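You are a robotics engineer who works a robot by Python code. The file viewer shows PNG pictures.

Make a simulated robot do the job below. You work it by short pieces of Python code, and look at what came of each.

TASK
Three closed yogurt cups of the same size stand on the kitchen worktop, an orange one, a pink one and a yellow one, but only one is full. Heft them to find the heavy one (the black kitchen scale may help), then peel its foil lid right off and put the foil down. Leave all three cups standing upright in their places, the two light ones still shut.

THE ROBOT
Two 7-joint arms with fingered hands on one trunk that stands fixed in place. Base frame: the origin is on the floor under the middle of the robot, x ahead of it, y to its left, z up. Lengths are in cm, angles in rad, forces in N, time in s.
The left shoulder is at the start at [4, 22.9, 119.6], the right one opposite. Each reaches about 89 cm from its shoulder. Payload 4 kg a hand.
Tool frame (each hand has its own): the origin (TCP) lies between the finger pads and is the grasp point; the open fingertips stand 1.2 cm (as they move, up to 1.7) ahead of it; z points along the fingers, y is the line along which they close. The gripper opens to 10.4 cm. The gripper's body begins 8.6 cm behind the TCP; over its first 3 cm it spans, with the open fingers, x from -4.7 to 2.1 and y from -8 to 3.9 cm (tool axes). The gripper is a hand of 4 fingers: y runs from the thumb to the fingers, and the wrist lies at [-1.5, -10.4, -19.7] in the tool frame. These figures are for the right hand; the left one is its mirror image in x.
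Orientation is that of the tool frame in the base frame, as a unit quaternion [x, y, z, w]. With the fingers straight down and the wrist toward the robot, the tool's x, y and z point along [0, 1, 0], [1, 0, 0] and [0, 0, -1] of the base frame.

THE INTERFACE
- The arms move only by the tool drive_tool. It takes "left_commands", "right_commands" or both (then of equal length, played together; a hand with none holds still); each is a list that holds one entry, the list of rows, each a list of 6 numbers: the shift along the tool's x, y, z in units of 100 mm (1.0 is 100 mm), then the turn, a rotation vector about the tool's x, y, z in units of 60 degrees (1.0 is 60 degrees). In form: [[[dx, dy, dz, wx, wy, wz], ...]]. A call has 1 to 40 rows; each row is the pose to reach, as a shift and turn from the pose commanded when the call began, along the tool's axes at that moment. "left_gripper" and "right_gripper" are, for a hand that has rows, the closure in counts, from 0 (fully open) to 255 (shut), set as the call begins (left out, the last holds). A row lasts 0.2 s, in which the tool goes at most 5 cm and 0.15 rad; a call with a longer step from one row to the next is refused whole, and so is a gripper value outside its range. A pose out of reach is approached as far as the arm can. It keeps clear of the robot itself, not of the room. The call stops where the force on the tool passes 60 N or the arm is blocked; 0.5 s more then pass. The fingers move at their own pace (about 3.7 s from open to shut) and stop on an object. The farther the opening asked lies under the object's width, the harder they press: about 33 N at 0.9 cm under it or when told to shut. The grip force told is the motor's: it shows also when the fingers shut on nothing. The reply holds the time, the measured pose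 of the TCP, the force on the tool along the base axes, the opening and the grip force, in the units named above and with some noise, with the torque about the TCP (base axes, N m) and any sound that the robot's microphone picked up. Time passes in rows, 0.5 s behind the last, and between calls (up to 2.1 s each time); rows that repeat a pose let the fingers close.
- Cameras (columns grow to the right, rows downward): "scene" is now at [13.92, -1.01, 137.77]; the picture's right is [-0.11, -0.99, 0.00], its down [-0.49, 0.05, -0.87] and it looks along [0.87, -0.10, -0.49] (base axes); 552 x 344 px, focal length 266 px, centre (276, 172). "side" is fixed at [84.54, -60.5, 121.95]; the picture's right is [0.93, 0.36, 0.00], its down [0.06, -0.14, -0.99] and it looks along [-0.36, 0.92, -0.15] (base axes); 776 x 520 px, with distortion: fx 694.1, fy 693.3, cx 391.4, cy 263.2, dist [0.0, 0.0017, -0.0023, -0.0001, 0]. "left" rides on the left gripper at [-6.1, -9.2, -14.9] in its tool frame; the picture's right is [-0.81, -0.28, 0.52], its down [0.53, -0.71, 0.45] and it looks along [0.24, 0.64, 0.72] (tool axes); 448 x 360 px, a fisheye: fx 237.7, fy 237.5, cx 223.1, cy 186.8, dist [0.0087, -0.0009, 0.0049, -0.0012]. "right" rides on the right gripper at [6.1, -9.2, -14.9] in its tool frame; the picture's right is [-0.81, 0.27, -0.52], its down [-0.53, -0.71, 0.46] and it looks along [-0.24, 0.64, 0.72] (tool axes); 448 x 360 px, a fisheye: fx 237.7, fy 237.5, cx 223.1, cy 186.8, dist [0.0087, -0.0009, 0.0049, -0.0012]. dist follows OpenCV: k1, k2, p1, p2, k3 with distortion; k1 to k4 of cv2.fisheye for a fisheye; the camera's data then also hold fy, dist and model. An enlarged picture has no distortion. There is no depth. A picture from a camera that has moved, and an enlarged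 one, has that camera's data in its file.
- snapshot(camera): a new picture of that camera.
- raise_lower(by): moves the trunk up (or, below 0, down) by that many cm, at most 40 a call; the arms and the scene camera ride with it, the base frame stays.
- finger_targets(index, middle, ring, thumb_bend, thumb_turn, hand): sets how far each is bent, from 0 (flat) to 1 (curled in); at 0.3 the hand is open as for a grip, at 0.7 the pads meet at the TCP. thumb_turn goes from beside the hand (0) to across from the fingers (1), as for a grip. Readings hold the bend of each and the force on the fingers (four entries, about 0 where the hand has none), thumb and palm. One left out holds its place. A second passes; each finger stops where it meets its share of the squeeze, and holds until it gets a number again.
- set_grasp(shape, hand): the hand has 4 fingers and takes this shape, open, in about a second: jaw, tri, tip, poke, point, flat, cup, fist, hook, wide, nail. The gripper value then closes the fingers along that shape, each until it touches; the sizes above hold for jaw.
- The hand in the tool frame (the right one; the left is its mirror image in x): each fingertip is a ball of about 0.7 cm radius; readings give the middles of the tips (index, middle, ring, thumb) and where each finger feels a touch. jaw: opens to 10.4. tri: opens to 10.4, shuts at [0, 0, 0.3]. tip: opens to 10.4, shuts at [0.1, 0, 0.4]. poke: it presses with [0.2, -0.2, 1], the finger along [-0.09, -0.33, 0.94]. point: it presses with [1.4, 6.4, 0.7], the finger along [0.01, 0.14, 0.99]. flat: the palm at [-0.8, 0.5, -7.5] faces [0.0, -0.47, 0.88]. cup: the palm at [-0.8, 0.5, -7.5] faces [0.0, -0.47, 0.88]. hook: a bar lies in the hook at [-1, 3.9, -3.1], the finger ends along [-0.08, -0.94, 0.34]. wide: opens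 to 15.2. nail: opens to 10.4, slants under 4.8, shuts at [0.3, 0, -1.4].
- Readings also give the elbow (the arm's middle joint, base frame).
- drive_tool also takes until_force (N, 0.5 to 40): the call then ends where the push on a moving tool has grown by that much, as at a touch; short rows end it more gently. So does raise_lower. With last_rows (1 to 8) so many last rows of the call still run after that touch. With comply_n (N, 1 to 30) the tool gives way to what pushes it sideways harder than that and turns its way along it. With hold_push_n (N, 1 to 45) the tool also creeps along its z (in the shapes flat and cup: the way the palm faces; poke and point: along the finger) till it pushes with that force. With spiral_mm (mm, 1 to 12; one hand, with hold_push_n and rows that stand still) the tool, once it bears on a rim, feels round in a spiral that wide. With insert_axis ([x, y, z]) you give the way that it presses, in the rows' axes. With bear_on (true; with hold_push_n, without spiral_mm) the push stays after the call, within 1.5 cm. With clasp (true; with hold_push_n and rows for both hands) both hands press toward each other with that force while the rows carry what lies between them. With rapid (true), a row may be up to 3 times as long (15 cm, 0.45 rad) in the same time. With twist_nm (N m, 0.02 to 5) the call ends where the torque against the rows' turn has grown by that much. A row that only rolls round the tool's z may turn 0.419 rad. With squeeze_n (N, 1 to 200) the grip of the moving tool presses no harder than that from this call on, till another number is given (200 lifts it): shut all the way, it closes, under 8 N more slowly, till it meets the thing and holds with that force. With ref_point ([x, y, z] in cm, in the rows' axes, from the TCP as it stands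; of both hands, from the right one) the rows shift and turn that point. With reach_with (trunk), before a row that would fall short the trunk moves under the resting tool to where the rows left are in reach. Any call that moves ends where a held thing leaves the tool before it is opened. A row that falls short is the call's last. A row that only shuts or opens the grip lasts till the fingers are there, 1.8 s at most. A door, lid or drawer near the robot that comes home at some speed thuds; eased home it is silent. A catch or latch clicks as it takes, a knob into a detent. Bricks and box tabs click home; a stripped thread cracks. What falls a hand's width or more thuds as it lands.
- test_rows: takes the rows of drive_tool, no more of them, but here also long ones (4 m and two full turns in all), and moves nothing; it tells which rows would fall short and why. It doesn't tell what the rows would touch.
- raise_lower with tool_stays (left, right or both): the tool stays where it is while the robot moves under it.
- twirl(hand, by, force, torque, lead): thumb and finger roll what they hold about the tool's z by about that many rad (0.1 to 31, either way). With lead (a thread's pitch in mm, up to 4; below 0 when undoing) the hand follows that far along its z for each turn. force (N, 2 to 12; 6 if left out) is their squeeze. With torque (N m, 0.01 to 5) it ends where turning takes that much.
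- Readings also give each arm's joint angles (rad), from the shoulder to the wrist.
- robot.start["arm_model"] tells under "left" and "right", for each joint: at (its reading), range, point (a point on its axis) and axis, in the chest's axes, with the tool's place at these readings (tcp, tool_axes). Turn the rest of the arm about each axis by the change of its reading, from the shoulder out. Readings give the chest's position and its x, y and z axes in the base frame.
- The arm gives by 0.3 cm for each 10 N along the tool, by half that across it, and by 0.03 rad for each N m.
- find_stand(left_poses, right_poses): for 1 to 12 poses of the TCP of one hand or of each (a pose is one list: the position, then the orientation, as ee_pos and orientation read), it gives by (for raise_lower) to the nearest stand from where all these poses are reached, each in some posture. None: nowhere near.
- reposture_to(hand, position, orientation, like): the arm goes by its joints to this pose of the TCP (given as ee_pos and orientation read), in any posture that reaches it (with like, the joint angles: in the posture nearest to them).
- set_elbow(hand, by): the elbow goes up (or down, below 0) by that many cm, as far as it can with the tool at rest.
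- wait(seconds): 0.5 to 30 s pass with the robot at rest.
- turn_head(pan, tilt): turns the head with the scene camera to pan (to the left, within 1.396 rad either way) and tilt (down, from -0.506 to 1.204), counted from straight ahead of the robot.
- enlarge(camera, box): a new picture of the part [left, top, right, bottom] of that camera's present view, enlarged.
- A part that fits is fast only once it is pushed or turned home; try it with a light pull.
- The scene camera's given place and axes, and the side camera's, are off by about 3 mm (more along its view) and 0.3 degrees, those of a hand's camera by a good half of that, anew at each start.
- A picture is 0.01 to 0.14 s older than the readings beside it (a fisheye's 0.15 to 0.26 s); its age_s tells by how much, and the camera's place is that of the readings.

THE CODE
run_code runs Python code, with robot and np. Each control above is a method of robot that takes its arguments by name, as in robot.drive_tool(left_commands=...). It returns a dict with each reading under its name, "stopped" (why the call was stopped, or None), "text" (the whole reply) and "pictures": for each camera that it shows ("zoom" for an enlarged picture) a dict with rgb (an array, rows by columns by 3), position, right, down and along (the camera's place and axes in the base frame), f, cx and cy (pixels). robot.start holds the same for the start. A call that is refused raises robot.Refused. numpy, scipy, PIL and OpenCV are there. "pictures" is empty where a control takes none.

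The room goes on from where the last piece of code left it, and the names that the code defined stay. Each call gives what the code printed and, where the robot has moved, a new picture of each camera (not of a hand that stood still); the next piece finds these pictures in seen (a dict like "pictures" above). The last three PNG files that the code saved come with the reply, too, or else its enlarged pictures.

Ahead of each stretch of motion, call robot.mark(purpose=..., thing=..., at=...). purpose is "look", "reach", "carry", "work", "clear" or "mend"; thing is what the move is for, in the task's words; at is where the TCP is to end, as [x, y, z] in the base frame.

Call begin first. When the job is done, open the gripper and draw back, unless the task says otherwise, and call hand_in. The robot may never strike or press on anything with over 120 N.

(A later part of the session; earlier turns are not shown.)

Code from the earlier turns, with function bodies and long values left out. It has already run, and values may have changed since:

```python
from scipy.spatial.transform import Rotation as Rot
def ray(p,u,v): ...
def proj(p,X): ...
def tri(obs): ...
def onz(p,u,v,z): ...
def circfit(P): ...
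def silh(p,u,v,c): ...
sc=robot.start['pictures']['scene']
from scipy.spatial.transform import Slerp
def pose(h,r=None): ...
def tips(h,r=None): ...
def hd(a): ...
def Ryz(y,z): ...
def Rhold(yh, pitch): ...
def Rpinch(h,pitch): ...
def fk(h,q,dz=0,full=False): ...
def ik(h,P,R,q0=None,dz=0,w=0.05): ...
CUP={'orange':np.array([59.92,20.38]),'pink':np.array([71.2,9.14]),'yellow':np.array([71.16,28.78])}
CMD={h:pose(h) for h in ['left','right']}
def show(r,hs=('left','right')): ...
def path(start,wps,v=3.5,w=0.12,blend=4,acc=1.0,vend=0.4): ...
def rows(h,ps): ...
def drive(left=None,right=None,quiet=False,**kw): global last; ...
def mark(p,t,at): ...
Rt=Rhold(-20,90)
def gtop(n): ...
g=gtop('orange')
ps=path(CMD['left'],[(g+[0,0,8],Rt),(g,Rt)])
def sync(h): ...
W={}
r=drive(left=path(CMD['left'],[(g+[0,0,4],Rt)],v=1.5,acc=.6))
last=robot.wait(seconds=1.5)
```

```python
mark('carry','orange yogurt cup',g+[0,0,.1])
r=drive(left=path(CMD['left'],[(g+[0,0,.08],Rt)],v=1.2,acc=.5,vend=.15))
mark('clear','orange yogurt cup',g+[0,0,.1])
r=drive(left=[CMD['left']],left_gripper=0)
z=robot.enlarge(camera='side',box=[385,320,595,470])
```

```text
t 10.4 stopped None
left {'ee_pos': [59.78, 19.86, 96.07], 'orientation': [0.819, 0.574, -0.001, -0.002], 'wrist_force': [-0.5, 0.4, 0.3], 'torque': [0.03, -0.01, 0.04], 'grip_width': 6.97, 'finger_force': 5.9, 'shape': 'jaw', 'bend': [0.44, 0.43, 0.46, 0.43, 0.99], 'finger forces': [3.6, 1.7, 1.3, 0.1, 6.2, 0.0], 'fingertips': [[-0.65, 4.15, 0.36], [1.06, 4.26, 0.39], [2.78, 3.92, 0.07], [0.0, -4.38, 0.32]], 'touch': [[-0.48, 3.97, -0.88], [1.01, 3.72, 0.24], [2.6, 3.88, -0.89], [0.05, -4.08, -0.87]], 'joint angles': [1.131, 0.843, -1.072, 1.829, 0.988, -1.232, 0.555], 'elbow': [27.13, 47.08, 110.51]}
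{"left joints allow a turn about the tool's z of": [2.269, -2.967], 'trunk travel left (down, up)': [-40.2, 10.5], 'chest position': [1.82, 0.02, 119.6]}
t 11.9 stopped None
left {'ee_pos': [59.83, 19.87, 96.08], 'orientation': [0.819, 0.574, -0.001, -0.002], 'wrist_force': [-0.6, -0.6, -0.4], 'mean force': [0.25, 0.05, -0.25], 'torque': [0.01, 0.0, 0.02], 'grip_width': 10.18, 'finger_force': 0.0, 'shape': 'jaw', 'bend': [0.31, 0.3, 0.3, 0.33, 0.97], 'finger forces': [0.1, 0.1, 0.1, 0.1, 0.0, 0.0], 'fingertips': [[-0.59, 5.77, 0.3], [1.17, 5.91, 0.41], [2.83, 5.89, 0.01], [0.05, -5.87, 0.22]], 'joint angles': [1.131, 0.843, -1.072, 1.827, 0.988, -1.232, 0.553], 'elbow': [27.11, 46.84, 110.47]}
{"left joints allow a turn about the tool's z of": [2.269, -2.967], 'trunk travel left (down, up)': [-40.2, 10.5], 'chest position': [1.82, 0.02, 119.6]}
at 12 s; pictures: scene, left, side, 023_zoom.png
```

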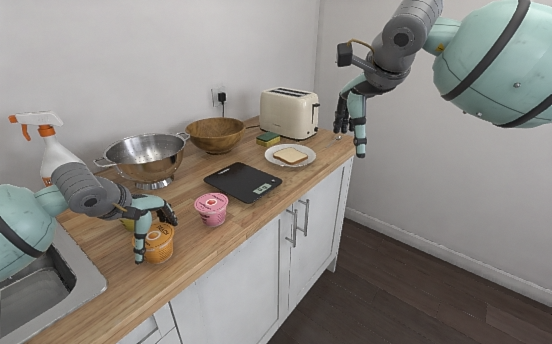

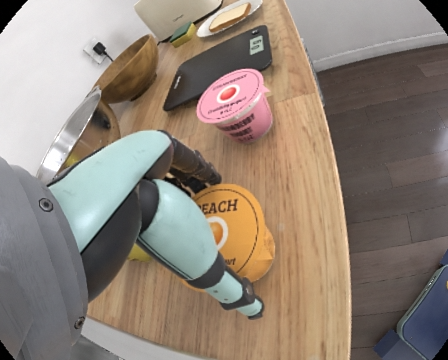

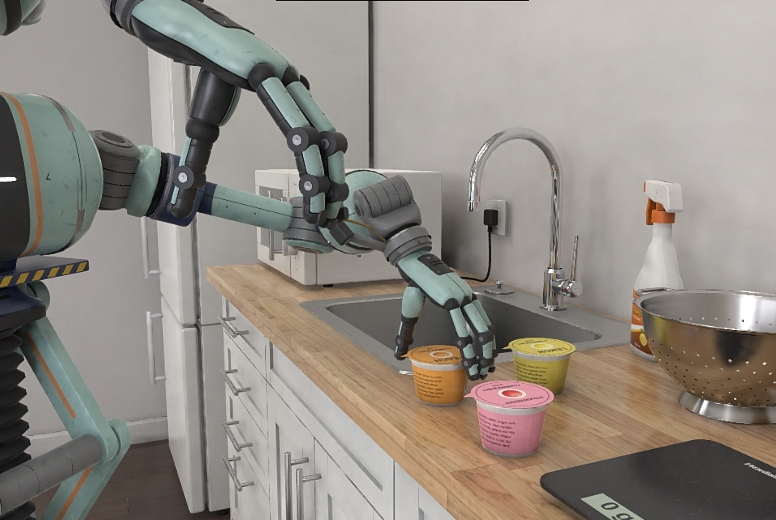

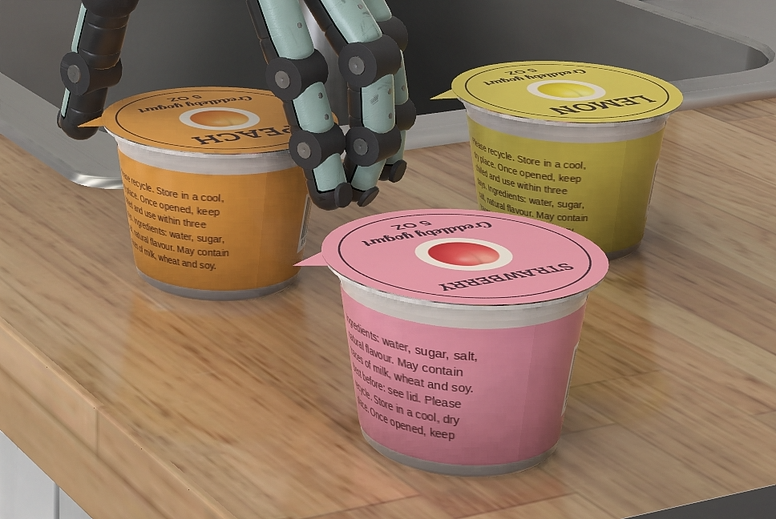

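```python
sd=robot.start['pictures']['side']
for z in [101,102,103,104]:
    c,rr,_=circfit([onz(sc,*uv,z) for uv in [(104,153),(186,141),(140,164),(150,133)]])
    print(z,c,rr,silh(sd,636,301,c), np.linalg.norm(c-CUP['yellow'])-rr,onz(sc,94,162,z))
```

```text
101 [101.706  33.356] 13.10050988547476 (np.float64(19.53723423953301), np.float64(103.2661262694079)) 17.786575961727138 [ 91.338  45.674 101.   ]
102 [99.319 32.421] 12.744227321279277 (np.float64(17.126892383481174), np.float64(103.4409523299309)) 15.649033606174344 [ 89.233  44.405 102.   ]
103 [96.931 31.487] 12.387944757083561 (np.float64(14.716550527429325), np.float64(103.61577839045391)) 13.525164651528224 [ 87.127  43.135 103.   ]
104 [94.544 30.552] 12.031662192887236 (np.float64(12.306208671377147), np.float64(103.79060445097683)) 11.419307755434062 [ 85.022  41.865 104.   ]
at 12 s; pictures: none, as the robot has not moved
```

```python
g0=g;g=gtop('yellow')
ps=path(CMD['left'],[(g0+[0,0,7.5],Rt),(g+[0,0,8],Rt),(g,Rt)],v=3,blend=4)
t=robot.test_rows(left_commands=rows('left',ps))['text'];print(len(ps),t)
assert 'every row is in reach' in t
mark('reach','yellow yogurt cup',g)
r=drive(left=ps,left_gripper=0);print(g)
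```

```text
13 every row is in reach
left fingertips at the last pose, as now bent (base frame): [[76.3, 25.7, 95.7], [77.0, 27.3, 95.6], [77.6, 28.9, 96.0], [65.5, 30.3, 95.8]]
t 15.0 stopped None
left {'ee_pos': [71.09, 28.32, 96.0], 'orientation': [0.819, 0.573, 0.001, -0.001], 'wrist_force': [-0.7, 0.1, -0.7], 'torque': [0.0, -0.01, 0.01], 'grip_width': 10.18, 'finger_force': 0.0, 'shape': 'jaw', 'bend': [0.31, 0.3, 0.3, 0.33, 0.97], 'finger forces': [0.0, 0.0, 0.1, 0.0, 0.0, 0.1], 'fingertips': [[-0.59, 5.77, 0.3], [1.17, 5.91, 0.41], [2.83, 5.89, 0.01], [0.05, -5.87, 0.22]], 'joint angles': [1.213, 0.71, -1.018, 1.246, 1.152, -1.114, 0.08], 'elbow': [30.57, 43.48, 111.19]}
{"left joints allow a turn about the tool's z of": [0.698, -1.92], 'trunk travel left (down, up)': [-40.2, 10.5], 'chest position': [1.77, -0.09, 119.6]}
[70.989 28.31  96.   ]
at 15 s; pictures: scene, left, side
```

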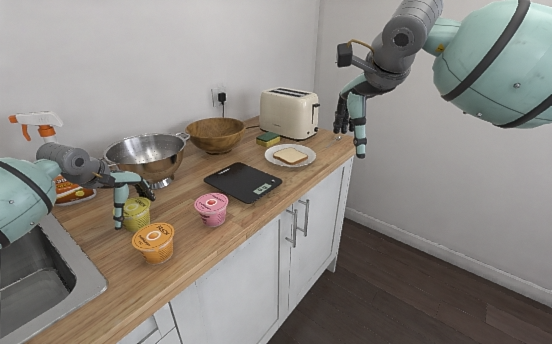

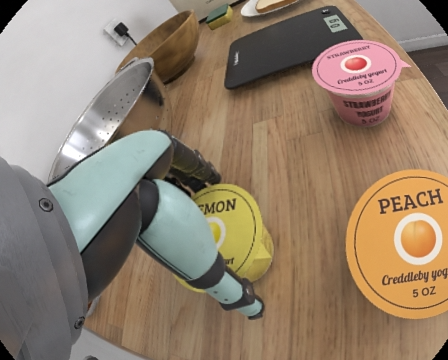

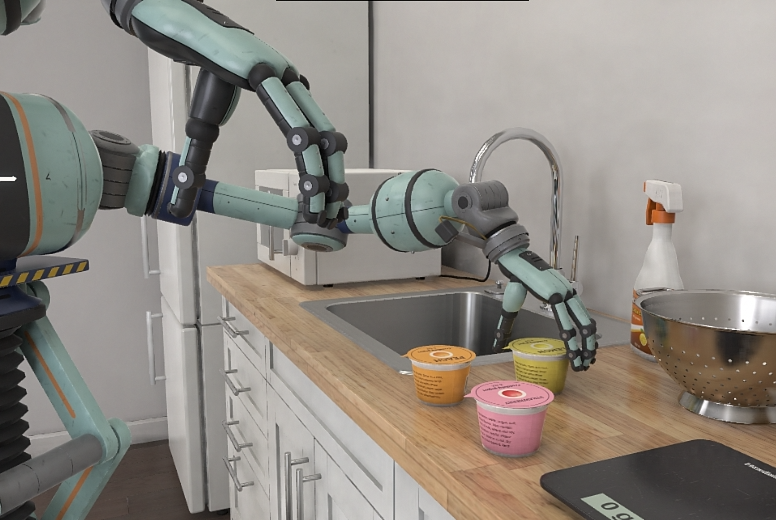

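```python
r=drive(left=[CMD['left']],left_gripper=255,squeeze_n=6)
assert r['left_finger_force']>3 and 6.5<r['left_grip_width']<8.5
mark('work','yellow yogurt cup (heft it)',g+[0,0,4])
r=drive(left=path(CMD['left'],[(g+[0,0,4],Rt)],v=1.5,acc=.6),quiet=True)
last=robot.wait(seconds=1.5);show(last,['left']);W['yellow']=last
```

```text
t 17.1 stopped None
left {'ee_pos': [71.11, 28.33, 95.97], 'orientation': [0.819, 0.574, 0.0, -0.002], 'wrist_force': [-0.7, -0.6, -0.1], 'mean force': [-0.05, -0.07, -0.12], 'torque': [-0.03, 0.02, -0.02], 'grip_width': 7.06, 'finger_force': 6.6, 'shape': 'jaw', 'bend': [0.45, 0.43, 0.46, 0.41, 0.99], 'finger forces': [3.9, 1.3, 1.3, 0.1, 6.5, 0.0], 'fingertips': [[-0.72, 3.87, 0.39], [1.12, 4.2, 0.41], [2.77, 3.86, 0.09], [0.01, -4.38, 0.32]], 'touch': [[-0.62, 3.78, -0.82], [1.25, 3.61, 0.36], [2.63, 3.79, -0.81], [0.16, -4.11, -1.01]], 'joint angles': [1.211, 0.709, -1.018, 1.246, 1.152, -1.114, 0.08], 'elbow': [30.57, 43.48, 111.19]}
{"left joints allow a turn about the tool's z of": [0.698, -1.92], 'trunk travel left (down, up)': [-40.2, 10.5], 'chest position': [1.78, -0.09, 119.6]}
t 20.0 stopped None
left {'ee_pos': [71.11, 28.15, 100.0], 'orientation': [0.819, 0.574, 0.0, -0.002], 'wrist_force': [1.1, 0.3, -0.2], 'mean force': [-0.17, -0.09, -0.25], 'torque': [0.01, 0.0, -0.01], 'grip_width': 7.02, 'finger_force': 6.0, 'shape': 'jaw', 'bend': [0.45, 0.43, 0.46, 0.42, 0.99], 'finger forces': [3.3, 1.3, 1.5, 0.0, 5.8, 0.1], 'fingertips': [[-0.59, 4.06, 0.37], [1.12, 4.2, 0.41], [2.69, 3.91, 0.0], [-0.1, -4.42, 0.31]], 'touch': [[-0.45, 3.85, -0.81], [1.2, 3.58, 0.32], [2.66, 3.81, -0.76], [-0.02, -4.17, -1.02]], 'joint angles': [1.293, 0.717, -1.035, 1.25, 1.19, -1.173, 0.089], 'elbow': [30.9, 43.4, 113.57]}
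{'trunk travel left (down, up)': [-40.2, 10.5], 'chest position': [1.64, -0.05, 119.64]}
at 20 s; pictures: scene, left, side
```

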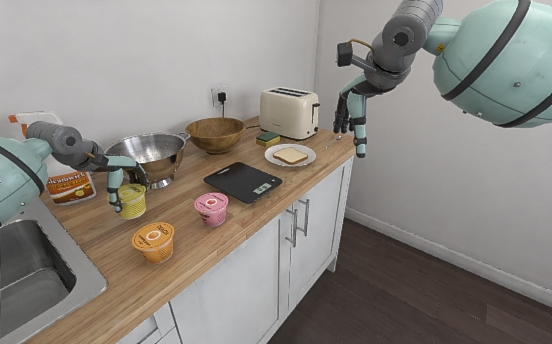

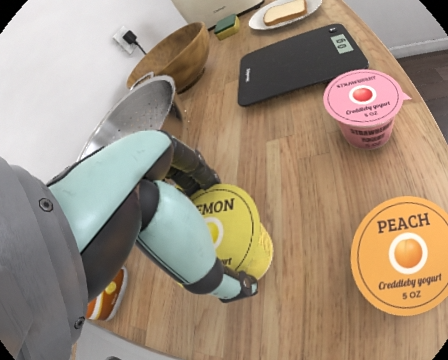

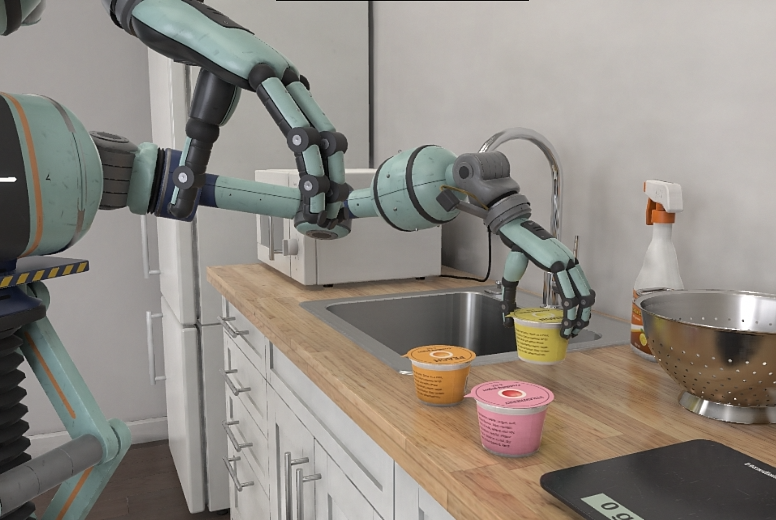

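```python
mark('carry','yellow yogurt cup',g)
r=drive(left=path(CMD['left'],[(g+[0,0,0],Rt)],v=1.2,acc=.5,vend=.15))
mark('clear','yellow yogurt cup',g)
r=drive(left=[CMD['left']],left_gripper=0)
pk=np.r_[CUP['pink'],97.3]
TAB=pk+hd(-157)*4.8
rng=np.random.default_rng(0)
for H in [23,35,45]:
  for pit in [15,25]:
    Rp=Rpinch(H,pit)
    pre=TAB-hd(H)*4
    ps=path(CMD['right'],[(pre,Rp),(TAB,Rp)],blend=2)
    ps+=path(ps[-1],[(pk+hd(23)*8+[0,0,8],Rpinch(H,55))])
    print(H,pit,len(ps),robot.test_rows(right_commands=rows('right',ps))['text'].split('\n')[:-1])
    for q0 in ([1.2,.5,-1.3,1.7,-1.7,-.8,-2.4],[.6,.2,-.6,1.5,0.3,-.3,.1]):
        q,e,pts=ik('right',TAB,Rp,q0=q0);print('   ',q,round(e,2),'elbow',pts[3].round(0),'wrist',pts[5].round(0))
        q,e,pts=ik('right',*ps[-1],q0=q);print('     end',q,round(e,2),'elbow',pts[3].round(0),'wrist',pts[5].round(0))
```

```text
t 21.9 stopped None
left {'ee_pos': [71.19, 28.25, 96.12], 'orientation': [0.819, 0.574, 0.0, -0.002], 'wrist_force': [0.0, 0.2, 0.2], 'torque': [-0.05, 0.0, 0.01], 'grip_width': 6.89, 'finger_force': 5.6, 'shape': 'jaw', 'bend': [0.45, 0.43, 0.46, 0.43, 0.99], 'finger forces': [3.3, 1.4, 2.0, 0.0, 6.5, 0.1], 'fingertips': [[-0.59, 4.06, 0.37], [1.12, 4.2, 0.41], [2.8, 3.9, -0.02], [0.08, -4.38, 0.25]], 'touch': [[-0.5, 3.84, -0.86], [1.27, 3.57, 0.28], [2.63, 3.83, -0.77], [0.16, -4.12, -1.12]], 'joint angles': [1.225, 0.714, -1.038, 1.243, 1.164, -1.107, 0.082], 'elbow': [30.34, 43.42, 111.78]}
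{"left joints allow a turn about the tool's z of": [0.698, -1.92], 'trunk travel left (down, up)': [-40.2, 10.5], 'chest position': [1.64, -0.05, 119.64]}
t 23.4 stopped None
left {'ee_pos': [71.19, 28.24, 96.12], 'orientation': [0.819, 0.574, 0.0, -0.002], 'wrist_force': [0.4, -0.5, 0.2], 'mean force': [0.12, 0.13, 0.0], 'torque': [0.02, 0.03, -0.03], 'grip_width': 9.85, 'finger_force': 0.0, 'shape': 'jaw', 'bend': [0.31, 0.3, 0.3, 0.33, 0.97], 'finger forces': [0.0, 0.0, 0.1, 0.0, 0.0, 0.0], 'fingertips': [[-0.63, 5.58, 0.36], [1.15, 5.95, 0.43], [2.82, 5.85, 0.05], [-0.01, -5.85, 0.21]], 'joint angles': [1.225, 0.714, -1.038, 1.243, 1.164, -1.107, 0.082], 'elbow': [30.34, 43.42, 111.78]}
{"left joints allow a turn about the tool's z of": [0.698, -1.92], 'trunk travel left (down, up)': [-40.2, 10.5], 'chest position': [1.64, -0.05, 119.64]}
23 15 27 ['right hand would fall short: row 7, 8, 9, 10, 11, 12, 13, 14, 15, 16, 17, 18, 19, 20, 21, 22, 23, 24 (row 7: joint 5 at its end (1 is at the shoulder); short by 0.4 cm and 0.017 rad; another posture of the arm reaches the last pose; with reach_with the robot looks for a place from which the rows are in reach)']
    [ 0.537  0.085 -0.635  1.299 -2.842 -0.247 -2.982] 5.06 elbow [ 24. -24.  91.] wrist [51. -8. 92.]
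     end [ 1.262 -0.093 -1.001  0.847 -2.842  0.64  -2.486] 0.0 elbow [ 37. -17. 111.] wrist [ 61.   3. 115.]
    [ 0.368 -0.17  -0.403  1.363  0.16   0.192 -0.174] 0.0 elbow [ 19. -16.  89.] wrist [47. -3. 92.]
     end [ 1.066 -0.354 -0.266  0.847 -0.016 -0.691  0.087] 0.0 elbow [ 33. -10. 107.] wrist [ 61.   3. 115.]
23 25 25 ['right hand would fall short: row 8, 9, 10, 11, 12, 13, 14, 15, 16, 17, 18, 19, 20, 21, 22 (row 8: joint 5 at its end (1 is at the shoulder); short by 3.1 cm and 0.122 rad; another posture of the arm reaches the last pose; with reach_with the robot looks for a place from which the rows are in reach)']
    [ 0.541  0.101 -0.613  1.431 -2.842  0.063 -2.982] 4.71 elbow [ 24. -25.  91.] wrist [50. -8. 97.]
     end [ 1.262 -0.093 -1.001  0.847 -2.842  0.64  -2.486] 0.0 elbow [ 37. -17. 111.] wrist [ 61.   3. 115.]
    [ 0.356 -0.206 -0.362  1.482  0.02  -0.106 -0.077] 0.0 elbow [ 18. -15.  89.] wrist [47. -3. 96.]
     end [ 1.064 -0.363 -0.246  0.847 -0.025 -0.691  0.073] 0.0 elbow [ 33. -10. 107.] wrist [ 61.   3. 115.]
35 15 28 ['right hand would fall short: row 8, 9, 10, 11, 12, 13, 14, 15, 16, 17, 18, 19, 20, 21, 22, 23 (row 8: joint 5 at its end (1 is at the shoulder); short by 1.1 cm and 0.052 rad; another posture of the arm reaches the last pose; with reach_with the robot looks for a place from which the rows are in reach)']
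    [ 0.56   0.115 -0.691  1.298 -2.842 -0.274 -2.982] 1.24 elbow [ 24. -25.  92.] wrist [51. -8. 92.]
     end [ 1.287 -0.059 -0.99   0.773 -2.358  0.498 -2.982] 0.0 elbow [ 37. -18. 112.] wrist [ 63.  -0. 115.]
    [ 0.511  0.062 -0.628  1.323  0.272  0.246  0.073] 0.0 elbow [ 23. -23.  91.] wrist [50. -6. 92.]
     end [ 1.188 -0.151 -0.651  0.772  0.624 -0.592 -0.057] 0.0 elbow [ 36. -16. 109.] wrist [ 63.  -0. 115.]
35 25 25 ['right hand would fall short: row 8, 9, 10, 11, 12, 13, 14, 15, 16, 17, 18, 19, 20 (row 8: joint 5 at its end (1 is at the shoulder); short by 1.9 cm and 0.07 rad; another posture of the arm reaches the last pose; with reach_with the robot looks for a place from which the rows are in reach)']
    [ 0.564  0.132 -0.671  1.427 -2.842  0.022 -2.982] 0.91 elbow [ 24. -26.  92.] wrist [50. -8. 96.]
     end [ 1.287 -0.059 -0.99   0.773 -2.358  0.498 -2.982] 0.0 elbow [ 37. -18. 112.] wrist [ 63.  -0. 115.]
    [ 0.518  0.078 -0.612  1.443  0.277 -0.046  0.081] 0.0 elbow [ 23. -24.  91.] wrist [49. -7. 96.]
     end [ 1.179 -0.163 -0.613  0.772  0.605 -0.602 -0.081] 0.0 elbow [ 36. -16. 109.] wrist [ 63.  -0. 115.]
45 15 28 ['every row is in reach']
    [ 0.709  0.236 -0.933  1.238 -2.61  -0.398 -2.982] 0.0 elbow [ 28. -29.  95.] wrist [52. -9. 92.]
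     end [ 1.583  0.029 -1.801  0.787 -1.572  0.142 -2.982] 1.57 elbow [ 39. -21. 119.] wrist [ 64.  -2. 115.]
    [ 0.661  0.197 -0.833  1.238  0.297  0.372  0.32 ] 0.0 elbow [ 27. -28.  94.] wrist [52. -9. 92.]
     end [ 1.266 -0.148 -0.651  0.595  1.116 -0.589 -0.548] 0.0 elbow [ 37. -16. 112.] wrist [ 66.  -3. 115.]
45 25 26 ['every row is in reach']
    [ 0.729  0.277 -0.918  1.361 -2.584 -0.123 -2.982] 0.0 elbow [ 28. -30.  96.] wrist [ 52. -10.  96.]
     end [ 1.583  0.029 -1.801  0.787 -1.572  0.142 -2.982] 1.57 elbow [ 39. -21. 119.] wrist [ 64.  -2. 115.]
    [ 0.715  0.266 -0.892  1.361  0.399  0.115  0.299] 0.0 elbow [ 28. -30.  95.] wrist [ 52. -10.  96.]
     end [ 1.273 -0.14  -0.686  0.595  1.145 -0.578 -0.539] 0.0 elbow [ 37. -16. 112.] wrist [ 66.  -3. 115.]
at 23 s; pictures: scene, left, side
```

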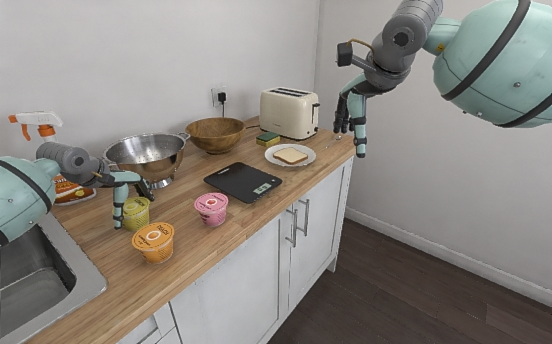

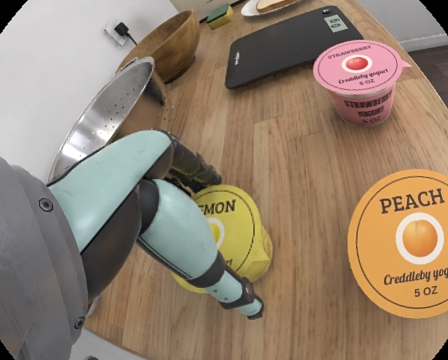

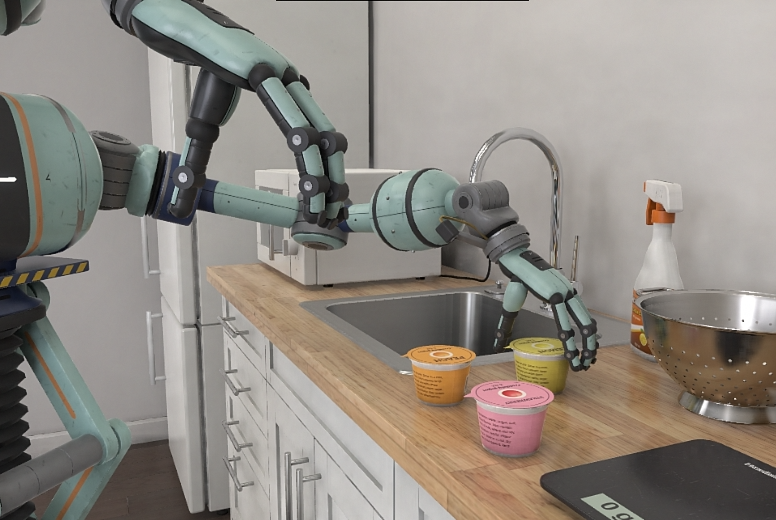

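```python
Rh=Rhold(-15,38)
g0=g;g=np.r_[CUP['pink'],95.0]
zh=Rh.apply([0,0,1])
ps=path(CMD['left'],[(g0+[0,0,7.5],Rt),(g-7*zh+[0,0,2],Rh),(g,Rh)],v=3,blend=4,vend=.3)
t=robot.test_rows(left_commands=rows('left',ps))['text'];print(len(ps),t)
assert 'every row is in reach' in t
mark('reach','pink yogurt cup',g)
r=drive(left=ps,left_gripper=0);print(g,Rh.as_quat())
z=robot.enlarge(camera='side',box=[400,300,640,470])
```

```text
17 every row is in reach
left fingertips at the last pose, as now bent (base frame): [[76.5, 7.0, 95.2], [77.1, 7.9, 93.8], [77.4, 9.2, 92.7], [65.5, 10.5, 94.8]]
t 27.3 stopped None
left {'ee_pos': [71.17, 9.24, 94.88], 'orientation': [0.715, 0.546, -0.348, 0.264], 'wrist_force': [0.3, -0.2, 0.2], 'torque': [0.02, 0.0, 0.0], 'grip_width': 9.84, 'finger_force': 0.1, 'shape': 'jaw', 'bend': [0.31, 0.3, 0.3, 0.33, 0.97], 'finger forces': [0.2, 0.1, 0.0, 0.0, 0.0, 0.1], 'fingertips': [[-0.63, 5.58, 0.36], [1.15, 5.95, 0.43], [2.76, 5.9, 0.14], [-0.06, -6.05, 0.22]], 'joint angles': [1.033, 0.401, -0.742, 0.951, 1.651, -0.988, 0.127], 'elbow': [32.97, 34.61, 104.63]}
{"left joints allow a turn about the tool's z of": [0.349, -1.222], 'trunk travel left (down, up)': [-40.2, 10.5], 'chest position': [1.64, 0.01, 119.54]}
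[71.2   9.14 95.  ] [ 0.713  0.547 -0.348  0.267]
at 27 s; pictures: scene, left, side, 043_zoom.png
```

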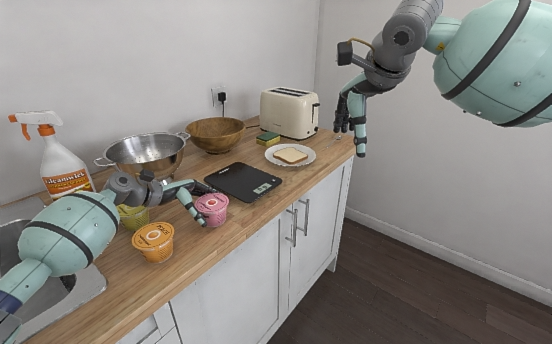

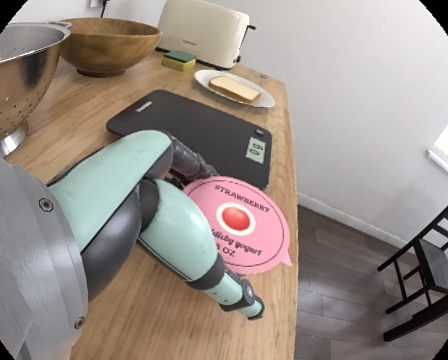

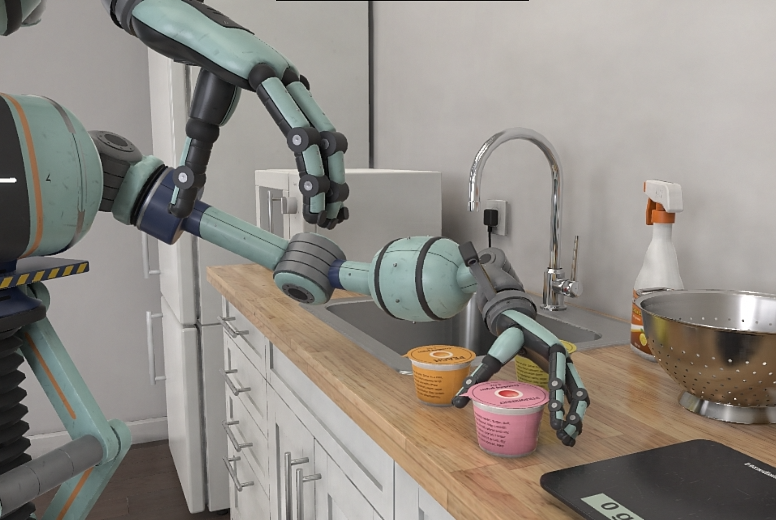

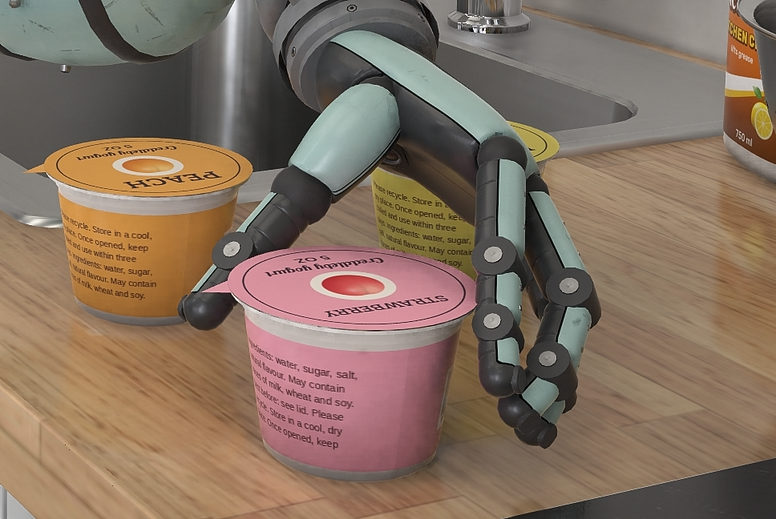

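```python
r=drive(left=[CMD['left']],left_gripper=255,squeeze_n=10)
z=robot.enlarge(camera='side',box=[420,340,620,470])
```

```text
t 29.8 stopped None
left {'ee_pos': [71.17, 9.24, 94.92], 'orientation': [0.715, 0.545, -0.347, 0.265], 'wrist_force': [0.2, -0.5, 0.1], 'mean force': [-0.01, -0.25, 0.04], 'torque': [-0.06, -0.06, -0.01], 'grip_width': 7.83, 'finger_force': 10.2, 'shape': 'jaw', 'bend': [0.37, 0.49, 0.45, 0.39, 0.99], 'finger forces': [1.3, 4.4, 0.1, 0.0, 5.6, 0.1], 'fingertips': [[-0.63, 4.84, 0.52], [1.02, 3.55, 0.37], [2.79, 4.04, -0.06], [-0.07, -4.32, 0.4]], 'touch': [[-0.92, 3.75, -1.91], [1.03, 2.93, 0.44], None, [-0.09, -3.82, -0.14]], 'joint angles': [1.033, 0.401, -0.742, 0.953, 1.651, -0.988, 0.126], 'elbow': [32.97, 34.61, 104.63]}
{"left joints allow a turn about the tool's z of": [0.349, -1.222], 'trunk travel left (down, up)': [-40.2, 10.5], 'chest position': [1.64, 0.0, 119.54]}
at 30 s; pictures: scene, left, side, 046_zoom.png
```

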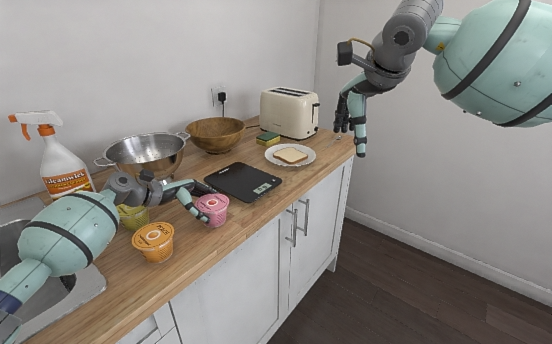

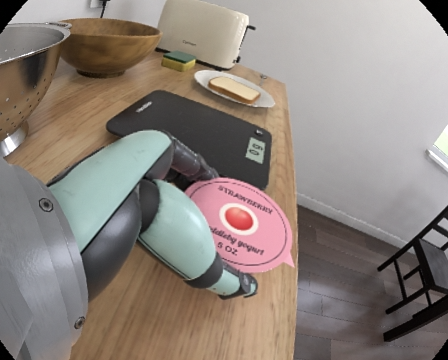

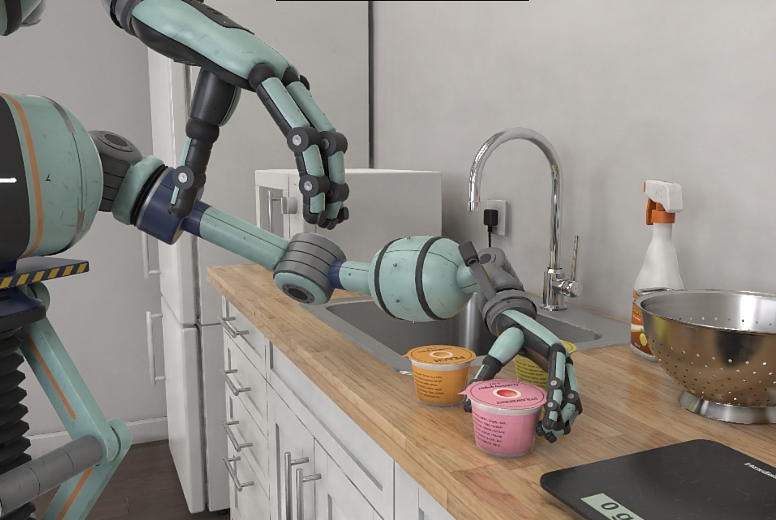

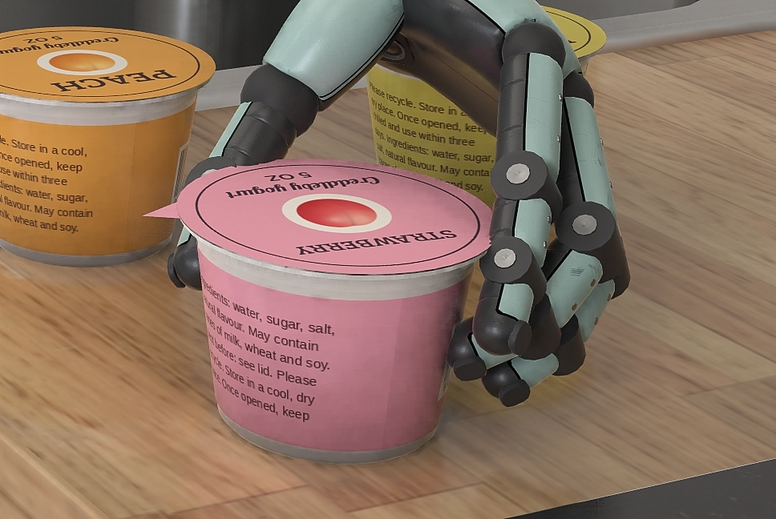

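```python
mark('work','pink yogurt cup (heft it)',g+[0,0,3.5])
r=drive(left=path(CMD['left'],[(g+[0,0,3.5],Rh)],v=1.2,acc=.4),quiet=True)
last=robot.wait(seconds=1.5);show(last,['left']);W['pink']=last
z=robot.enlarge(camera='side',box=[420,325,640,470])
```

```text
t 33.1 stopped None
left {'ee_pos': [71.31, 8.94, 98.34], 'orientation': [0.715, 0.546, -0.347, 0.265], 'wrist_force': [0.2, 0.3, -1.2], 'mean force': [-0.02, -0.24, -1.47], 'torque': [-0.01, -0.02, -0.01], 'grip_width': 7.28, 'finger_force': 9.3, 'shape': 'jaw', 'bend': [0.38, 0.49, 0.48, 0.42, 0.99], 'finger forces': [0.6, 6.5, 0.1, 0.0, 7.0, 0.0], 'fingertips': [[-0.56, 4.53, 0.69], [1.09, 3.43, 0.53], [2.84, 3.59, 0.03], [0.05, -4.28, 0.25]], 'touch': [[-0.94, 3.83, -1.84], [1.02, 2.89, 0.55], None, [0.02, -3.84, -0.12]], 'joint angles': [1.073, 0.419, -0.742, 0.997, 1.632, -1.018, 0.202], 'elbow': [33.37, 35.02, 105.99]}
{'trunk travel left (down, up)': [-40.2, 10.5], 'chest position': [1.66, 0.0, 119.54]}
at 33 s; pictures: scene, left, side, 050_zoom.png
```

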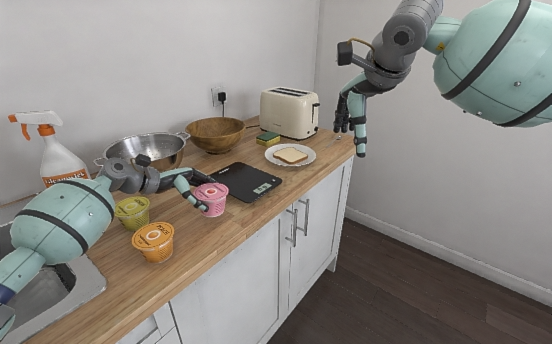

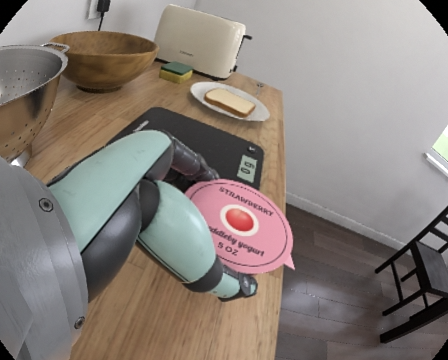

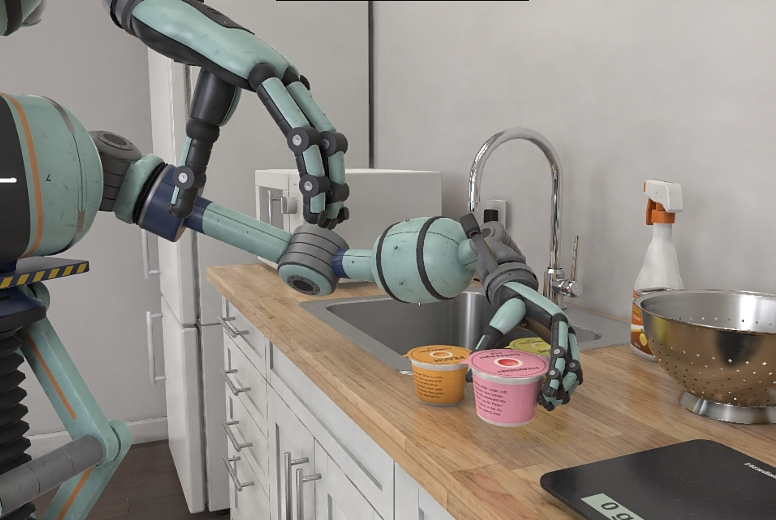

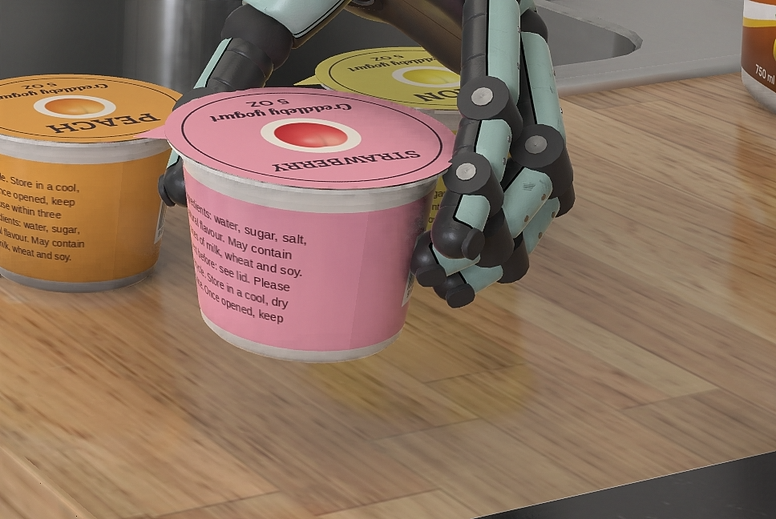

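```python
mark('carry','pink yogurt cup',g-[0,0,.2])
ps=path(CMD['left'],[(g-[0,0,.2],Rh)],v=1.0,acc=.4,vend=.1)
r=drive(left=ps+[ps[-1]]*2)
z=robot.enlarge(camera='side',box=[420,340,620,470])
```

```text
t 35.0 stopped None
left {'ee_pos': [71.3, 9.07, 94.89], 'orientation': [0.715, 0.546, -0.346, 0.265], 'wrist_force': [0.6, 0.4, 1.9], 'mean force': [-0.08, 0.06, 1.72], 'torque': [-0.03, -0.07, -0.01], 'grip_width': 7.27, 'finger_force': 9.7, 'shape': 'jaw', 'bend': [0.39, 0.49, 0.48, 0.42, 0.99], 'finger forces': [0.4, 6.3, 0.1, 0.1, 7.4, 0.0], 'fingertips': [[-0.56, 4.53, 0.69], [1.09, 3.43, 0.53], [2.84, 3.59, 0.03], [0.05, -4.28, 0.25]], 'touch': [[-0.87, 3.71, -1.99], [0.98, 2.92, 0.56], None, [-0.06, -3.76, -0.12]], 'joint angles': [1.03, 0.391, -0.724, 0.941, 1.639, -0.993, 0.119], 'elbow': [32.95, 34.06, 104.59]}
{"left joints allow a turn about the tool's z of": [0.349, -1.222], 'trunk travel left (down, up)': [-40.2, 10.5], 'chest position': [1.6, 0.01, 119.55]}
at 35 s; pictures: scene, left, side, 053_zoom.png
```

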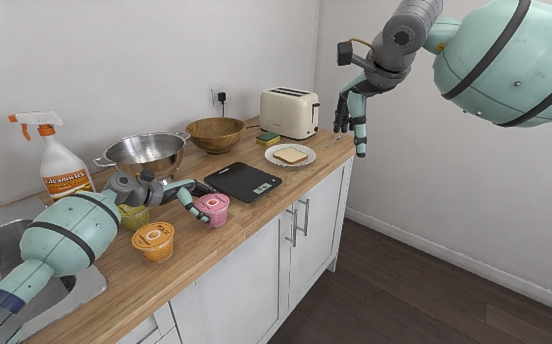

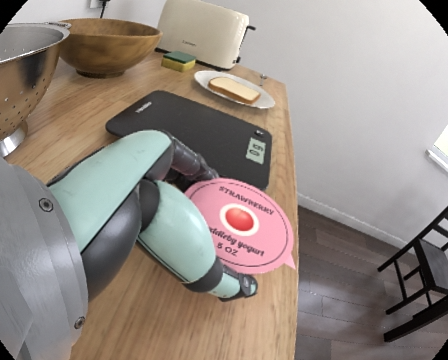

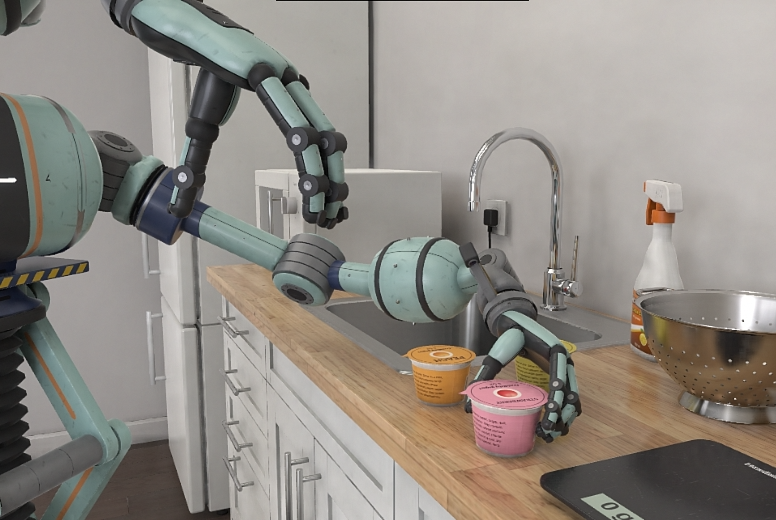

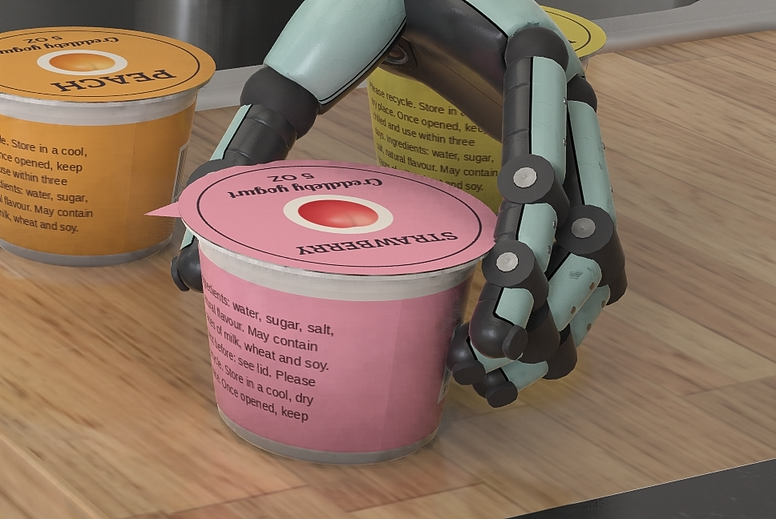

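```python
mark('work','pink yogurt cup (hold it down)',g-[0,0,.3])
r=drive(left=[(g-[0,0,.3],Rh)]*4,left_gripper=255,squeeze_n=20)
mark('reach','tab of the foil lid',TAB-hd(35)*7)
last=robot.set_grasp(shape='tip',hand='right');show(last)
zs=robot.enlarge(camera='side',box=[420,340,620,470])['pictures']['zoom']
zl=robot.enlarge(camera='left',box=[170,160,320,310])['pictures']['zoom']
z=robot.enlarge(camera='side',box=[140,20,440,250])
```

```text
t 35.9 stopped None
left {'ee_pos': [71.19, 8.96, 94.91], 'orientation': [0.716, 0.545, -0.346, 0.266], 'wrist_force': [-1.3, 0.6, 2.3], 'mean force': [-0.57, 0.67, 2.95], 'torque': [-0.01, -0.06, -0.02], 'grip_width': 6.66, 'finger_force': 19.8, 'shape': 'jaw', 'bend': [0.44, 0.49, 0.5, 0.44, 0.99], 'finger forces': [4.7, 12.4, 0.0, 0.0, 18.1, 0.0], 'fingertips': [[-0.64, 3.97, 0.48], [1.09, 3.43, 0.53], [2.81, 3.44, 0.09], [-0.1, -4.09, 0.3]], 'touch': [[-0.99, 3.77, -1.92], [1.0, 3.0, 0.5], None, [-0.09, -3.72, -0.03]], 'joint angles': [1.028, 0.391, -0.724, 0.941, 1.639, -0.993, 0.117], 'elbow': [33.03, 34.5, 104.4]}
{"left joints allow a turn about the tool's z of": [0.349, -1.222], 'trunk travel left (down, up)': [-40.2, 10.5], 'chest position': [1.59, 0.0, 119.54]}
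t 36.8 stopped None
left {'ee_pos': [71.19, 8.96, 94.91], 'orientation': [0.716, 0.545, -0.346, 0.266], 'wrist_force': [0.3, 0.4, 3.3], 'torque': [-0.05, -0.08, -0.03], 'grip_width': 6.64, 'finger_force': 19.9, 'shape': 'jaw', 'bend': [0.44, 0.49, 0.5, 0.44, 0.99], 'finger forces': [4.8, 12.4, 0.0, 0.1, 18.2, 0.0], 'fingertips': [[-0.64, 3.97, 0.48], [1.09, 3.43, 0.53], [2.81, 3.44, 0.09], [-0.1, -4.09, 0.3]], 'touch': [[-0.99, 3.8, -1.89], [0.97, 2.99, 0.51], None, [-0.05, -3.74, -0.09]], 'joint angles': [1.028, 0.391, -0.724, 0.941, 1.639, -0.993, 0.115], 'elbow': [33.03, 34.5, 104.4]}
right {'ee_pos': [59.16, -20.32, 118.22], 'orientation': [0.708, 0.706, 0.0, 0.001], 'wrist_force': [0.2, 0.1, 0.5], 'torque': [0.0, 0.01, -0.06], 'grip_width': 10.32, 'finger_force': 0.1, 'shape': 'tip', 'bend': [0.31, 0.92, 0.93, 0.3, 0.97], 'finger forces': [0.0, 0.0, 0.0, 0.1, 0.1, 0.1], 'fingertips': [[-0.02, 5.8, 0.33], [-0.91, -0.3, -4.61], [-2.47, -0.74, -5.02], [-0.04, -5.96, 0.16]], 'joint angles': [1.785, 0.785, -1.288, 1.752, -1.885, 1.587, -2.222], 'elbow': [29.49, -45.04, 125.99]}
{'trunk travel left (down, up)': [-40.2, 10.5], 'chest position': [1.49, 0.06, 119.52]}
at 37 s; pictures: scene, left, side, 057_zoom.png, 058_zoom.png, 059_zoom.png
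```

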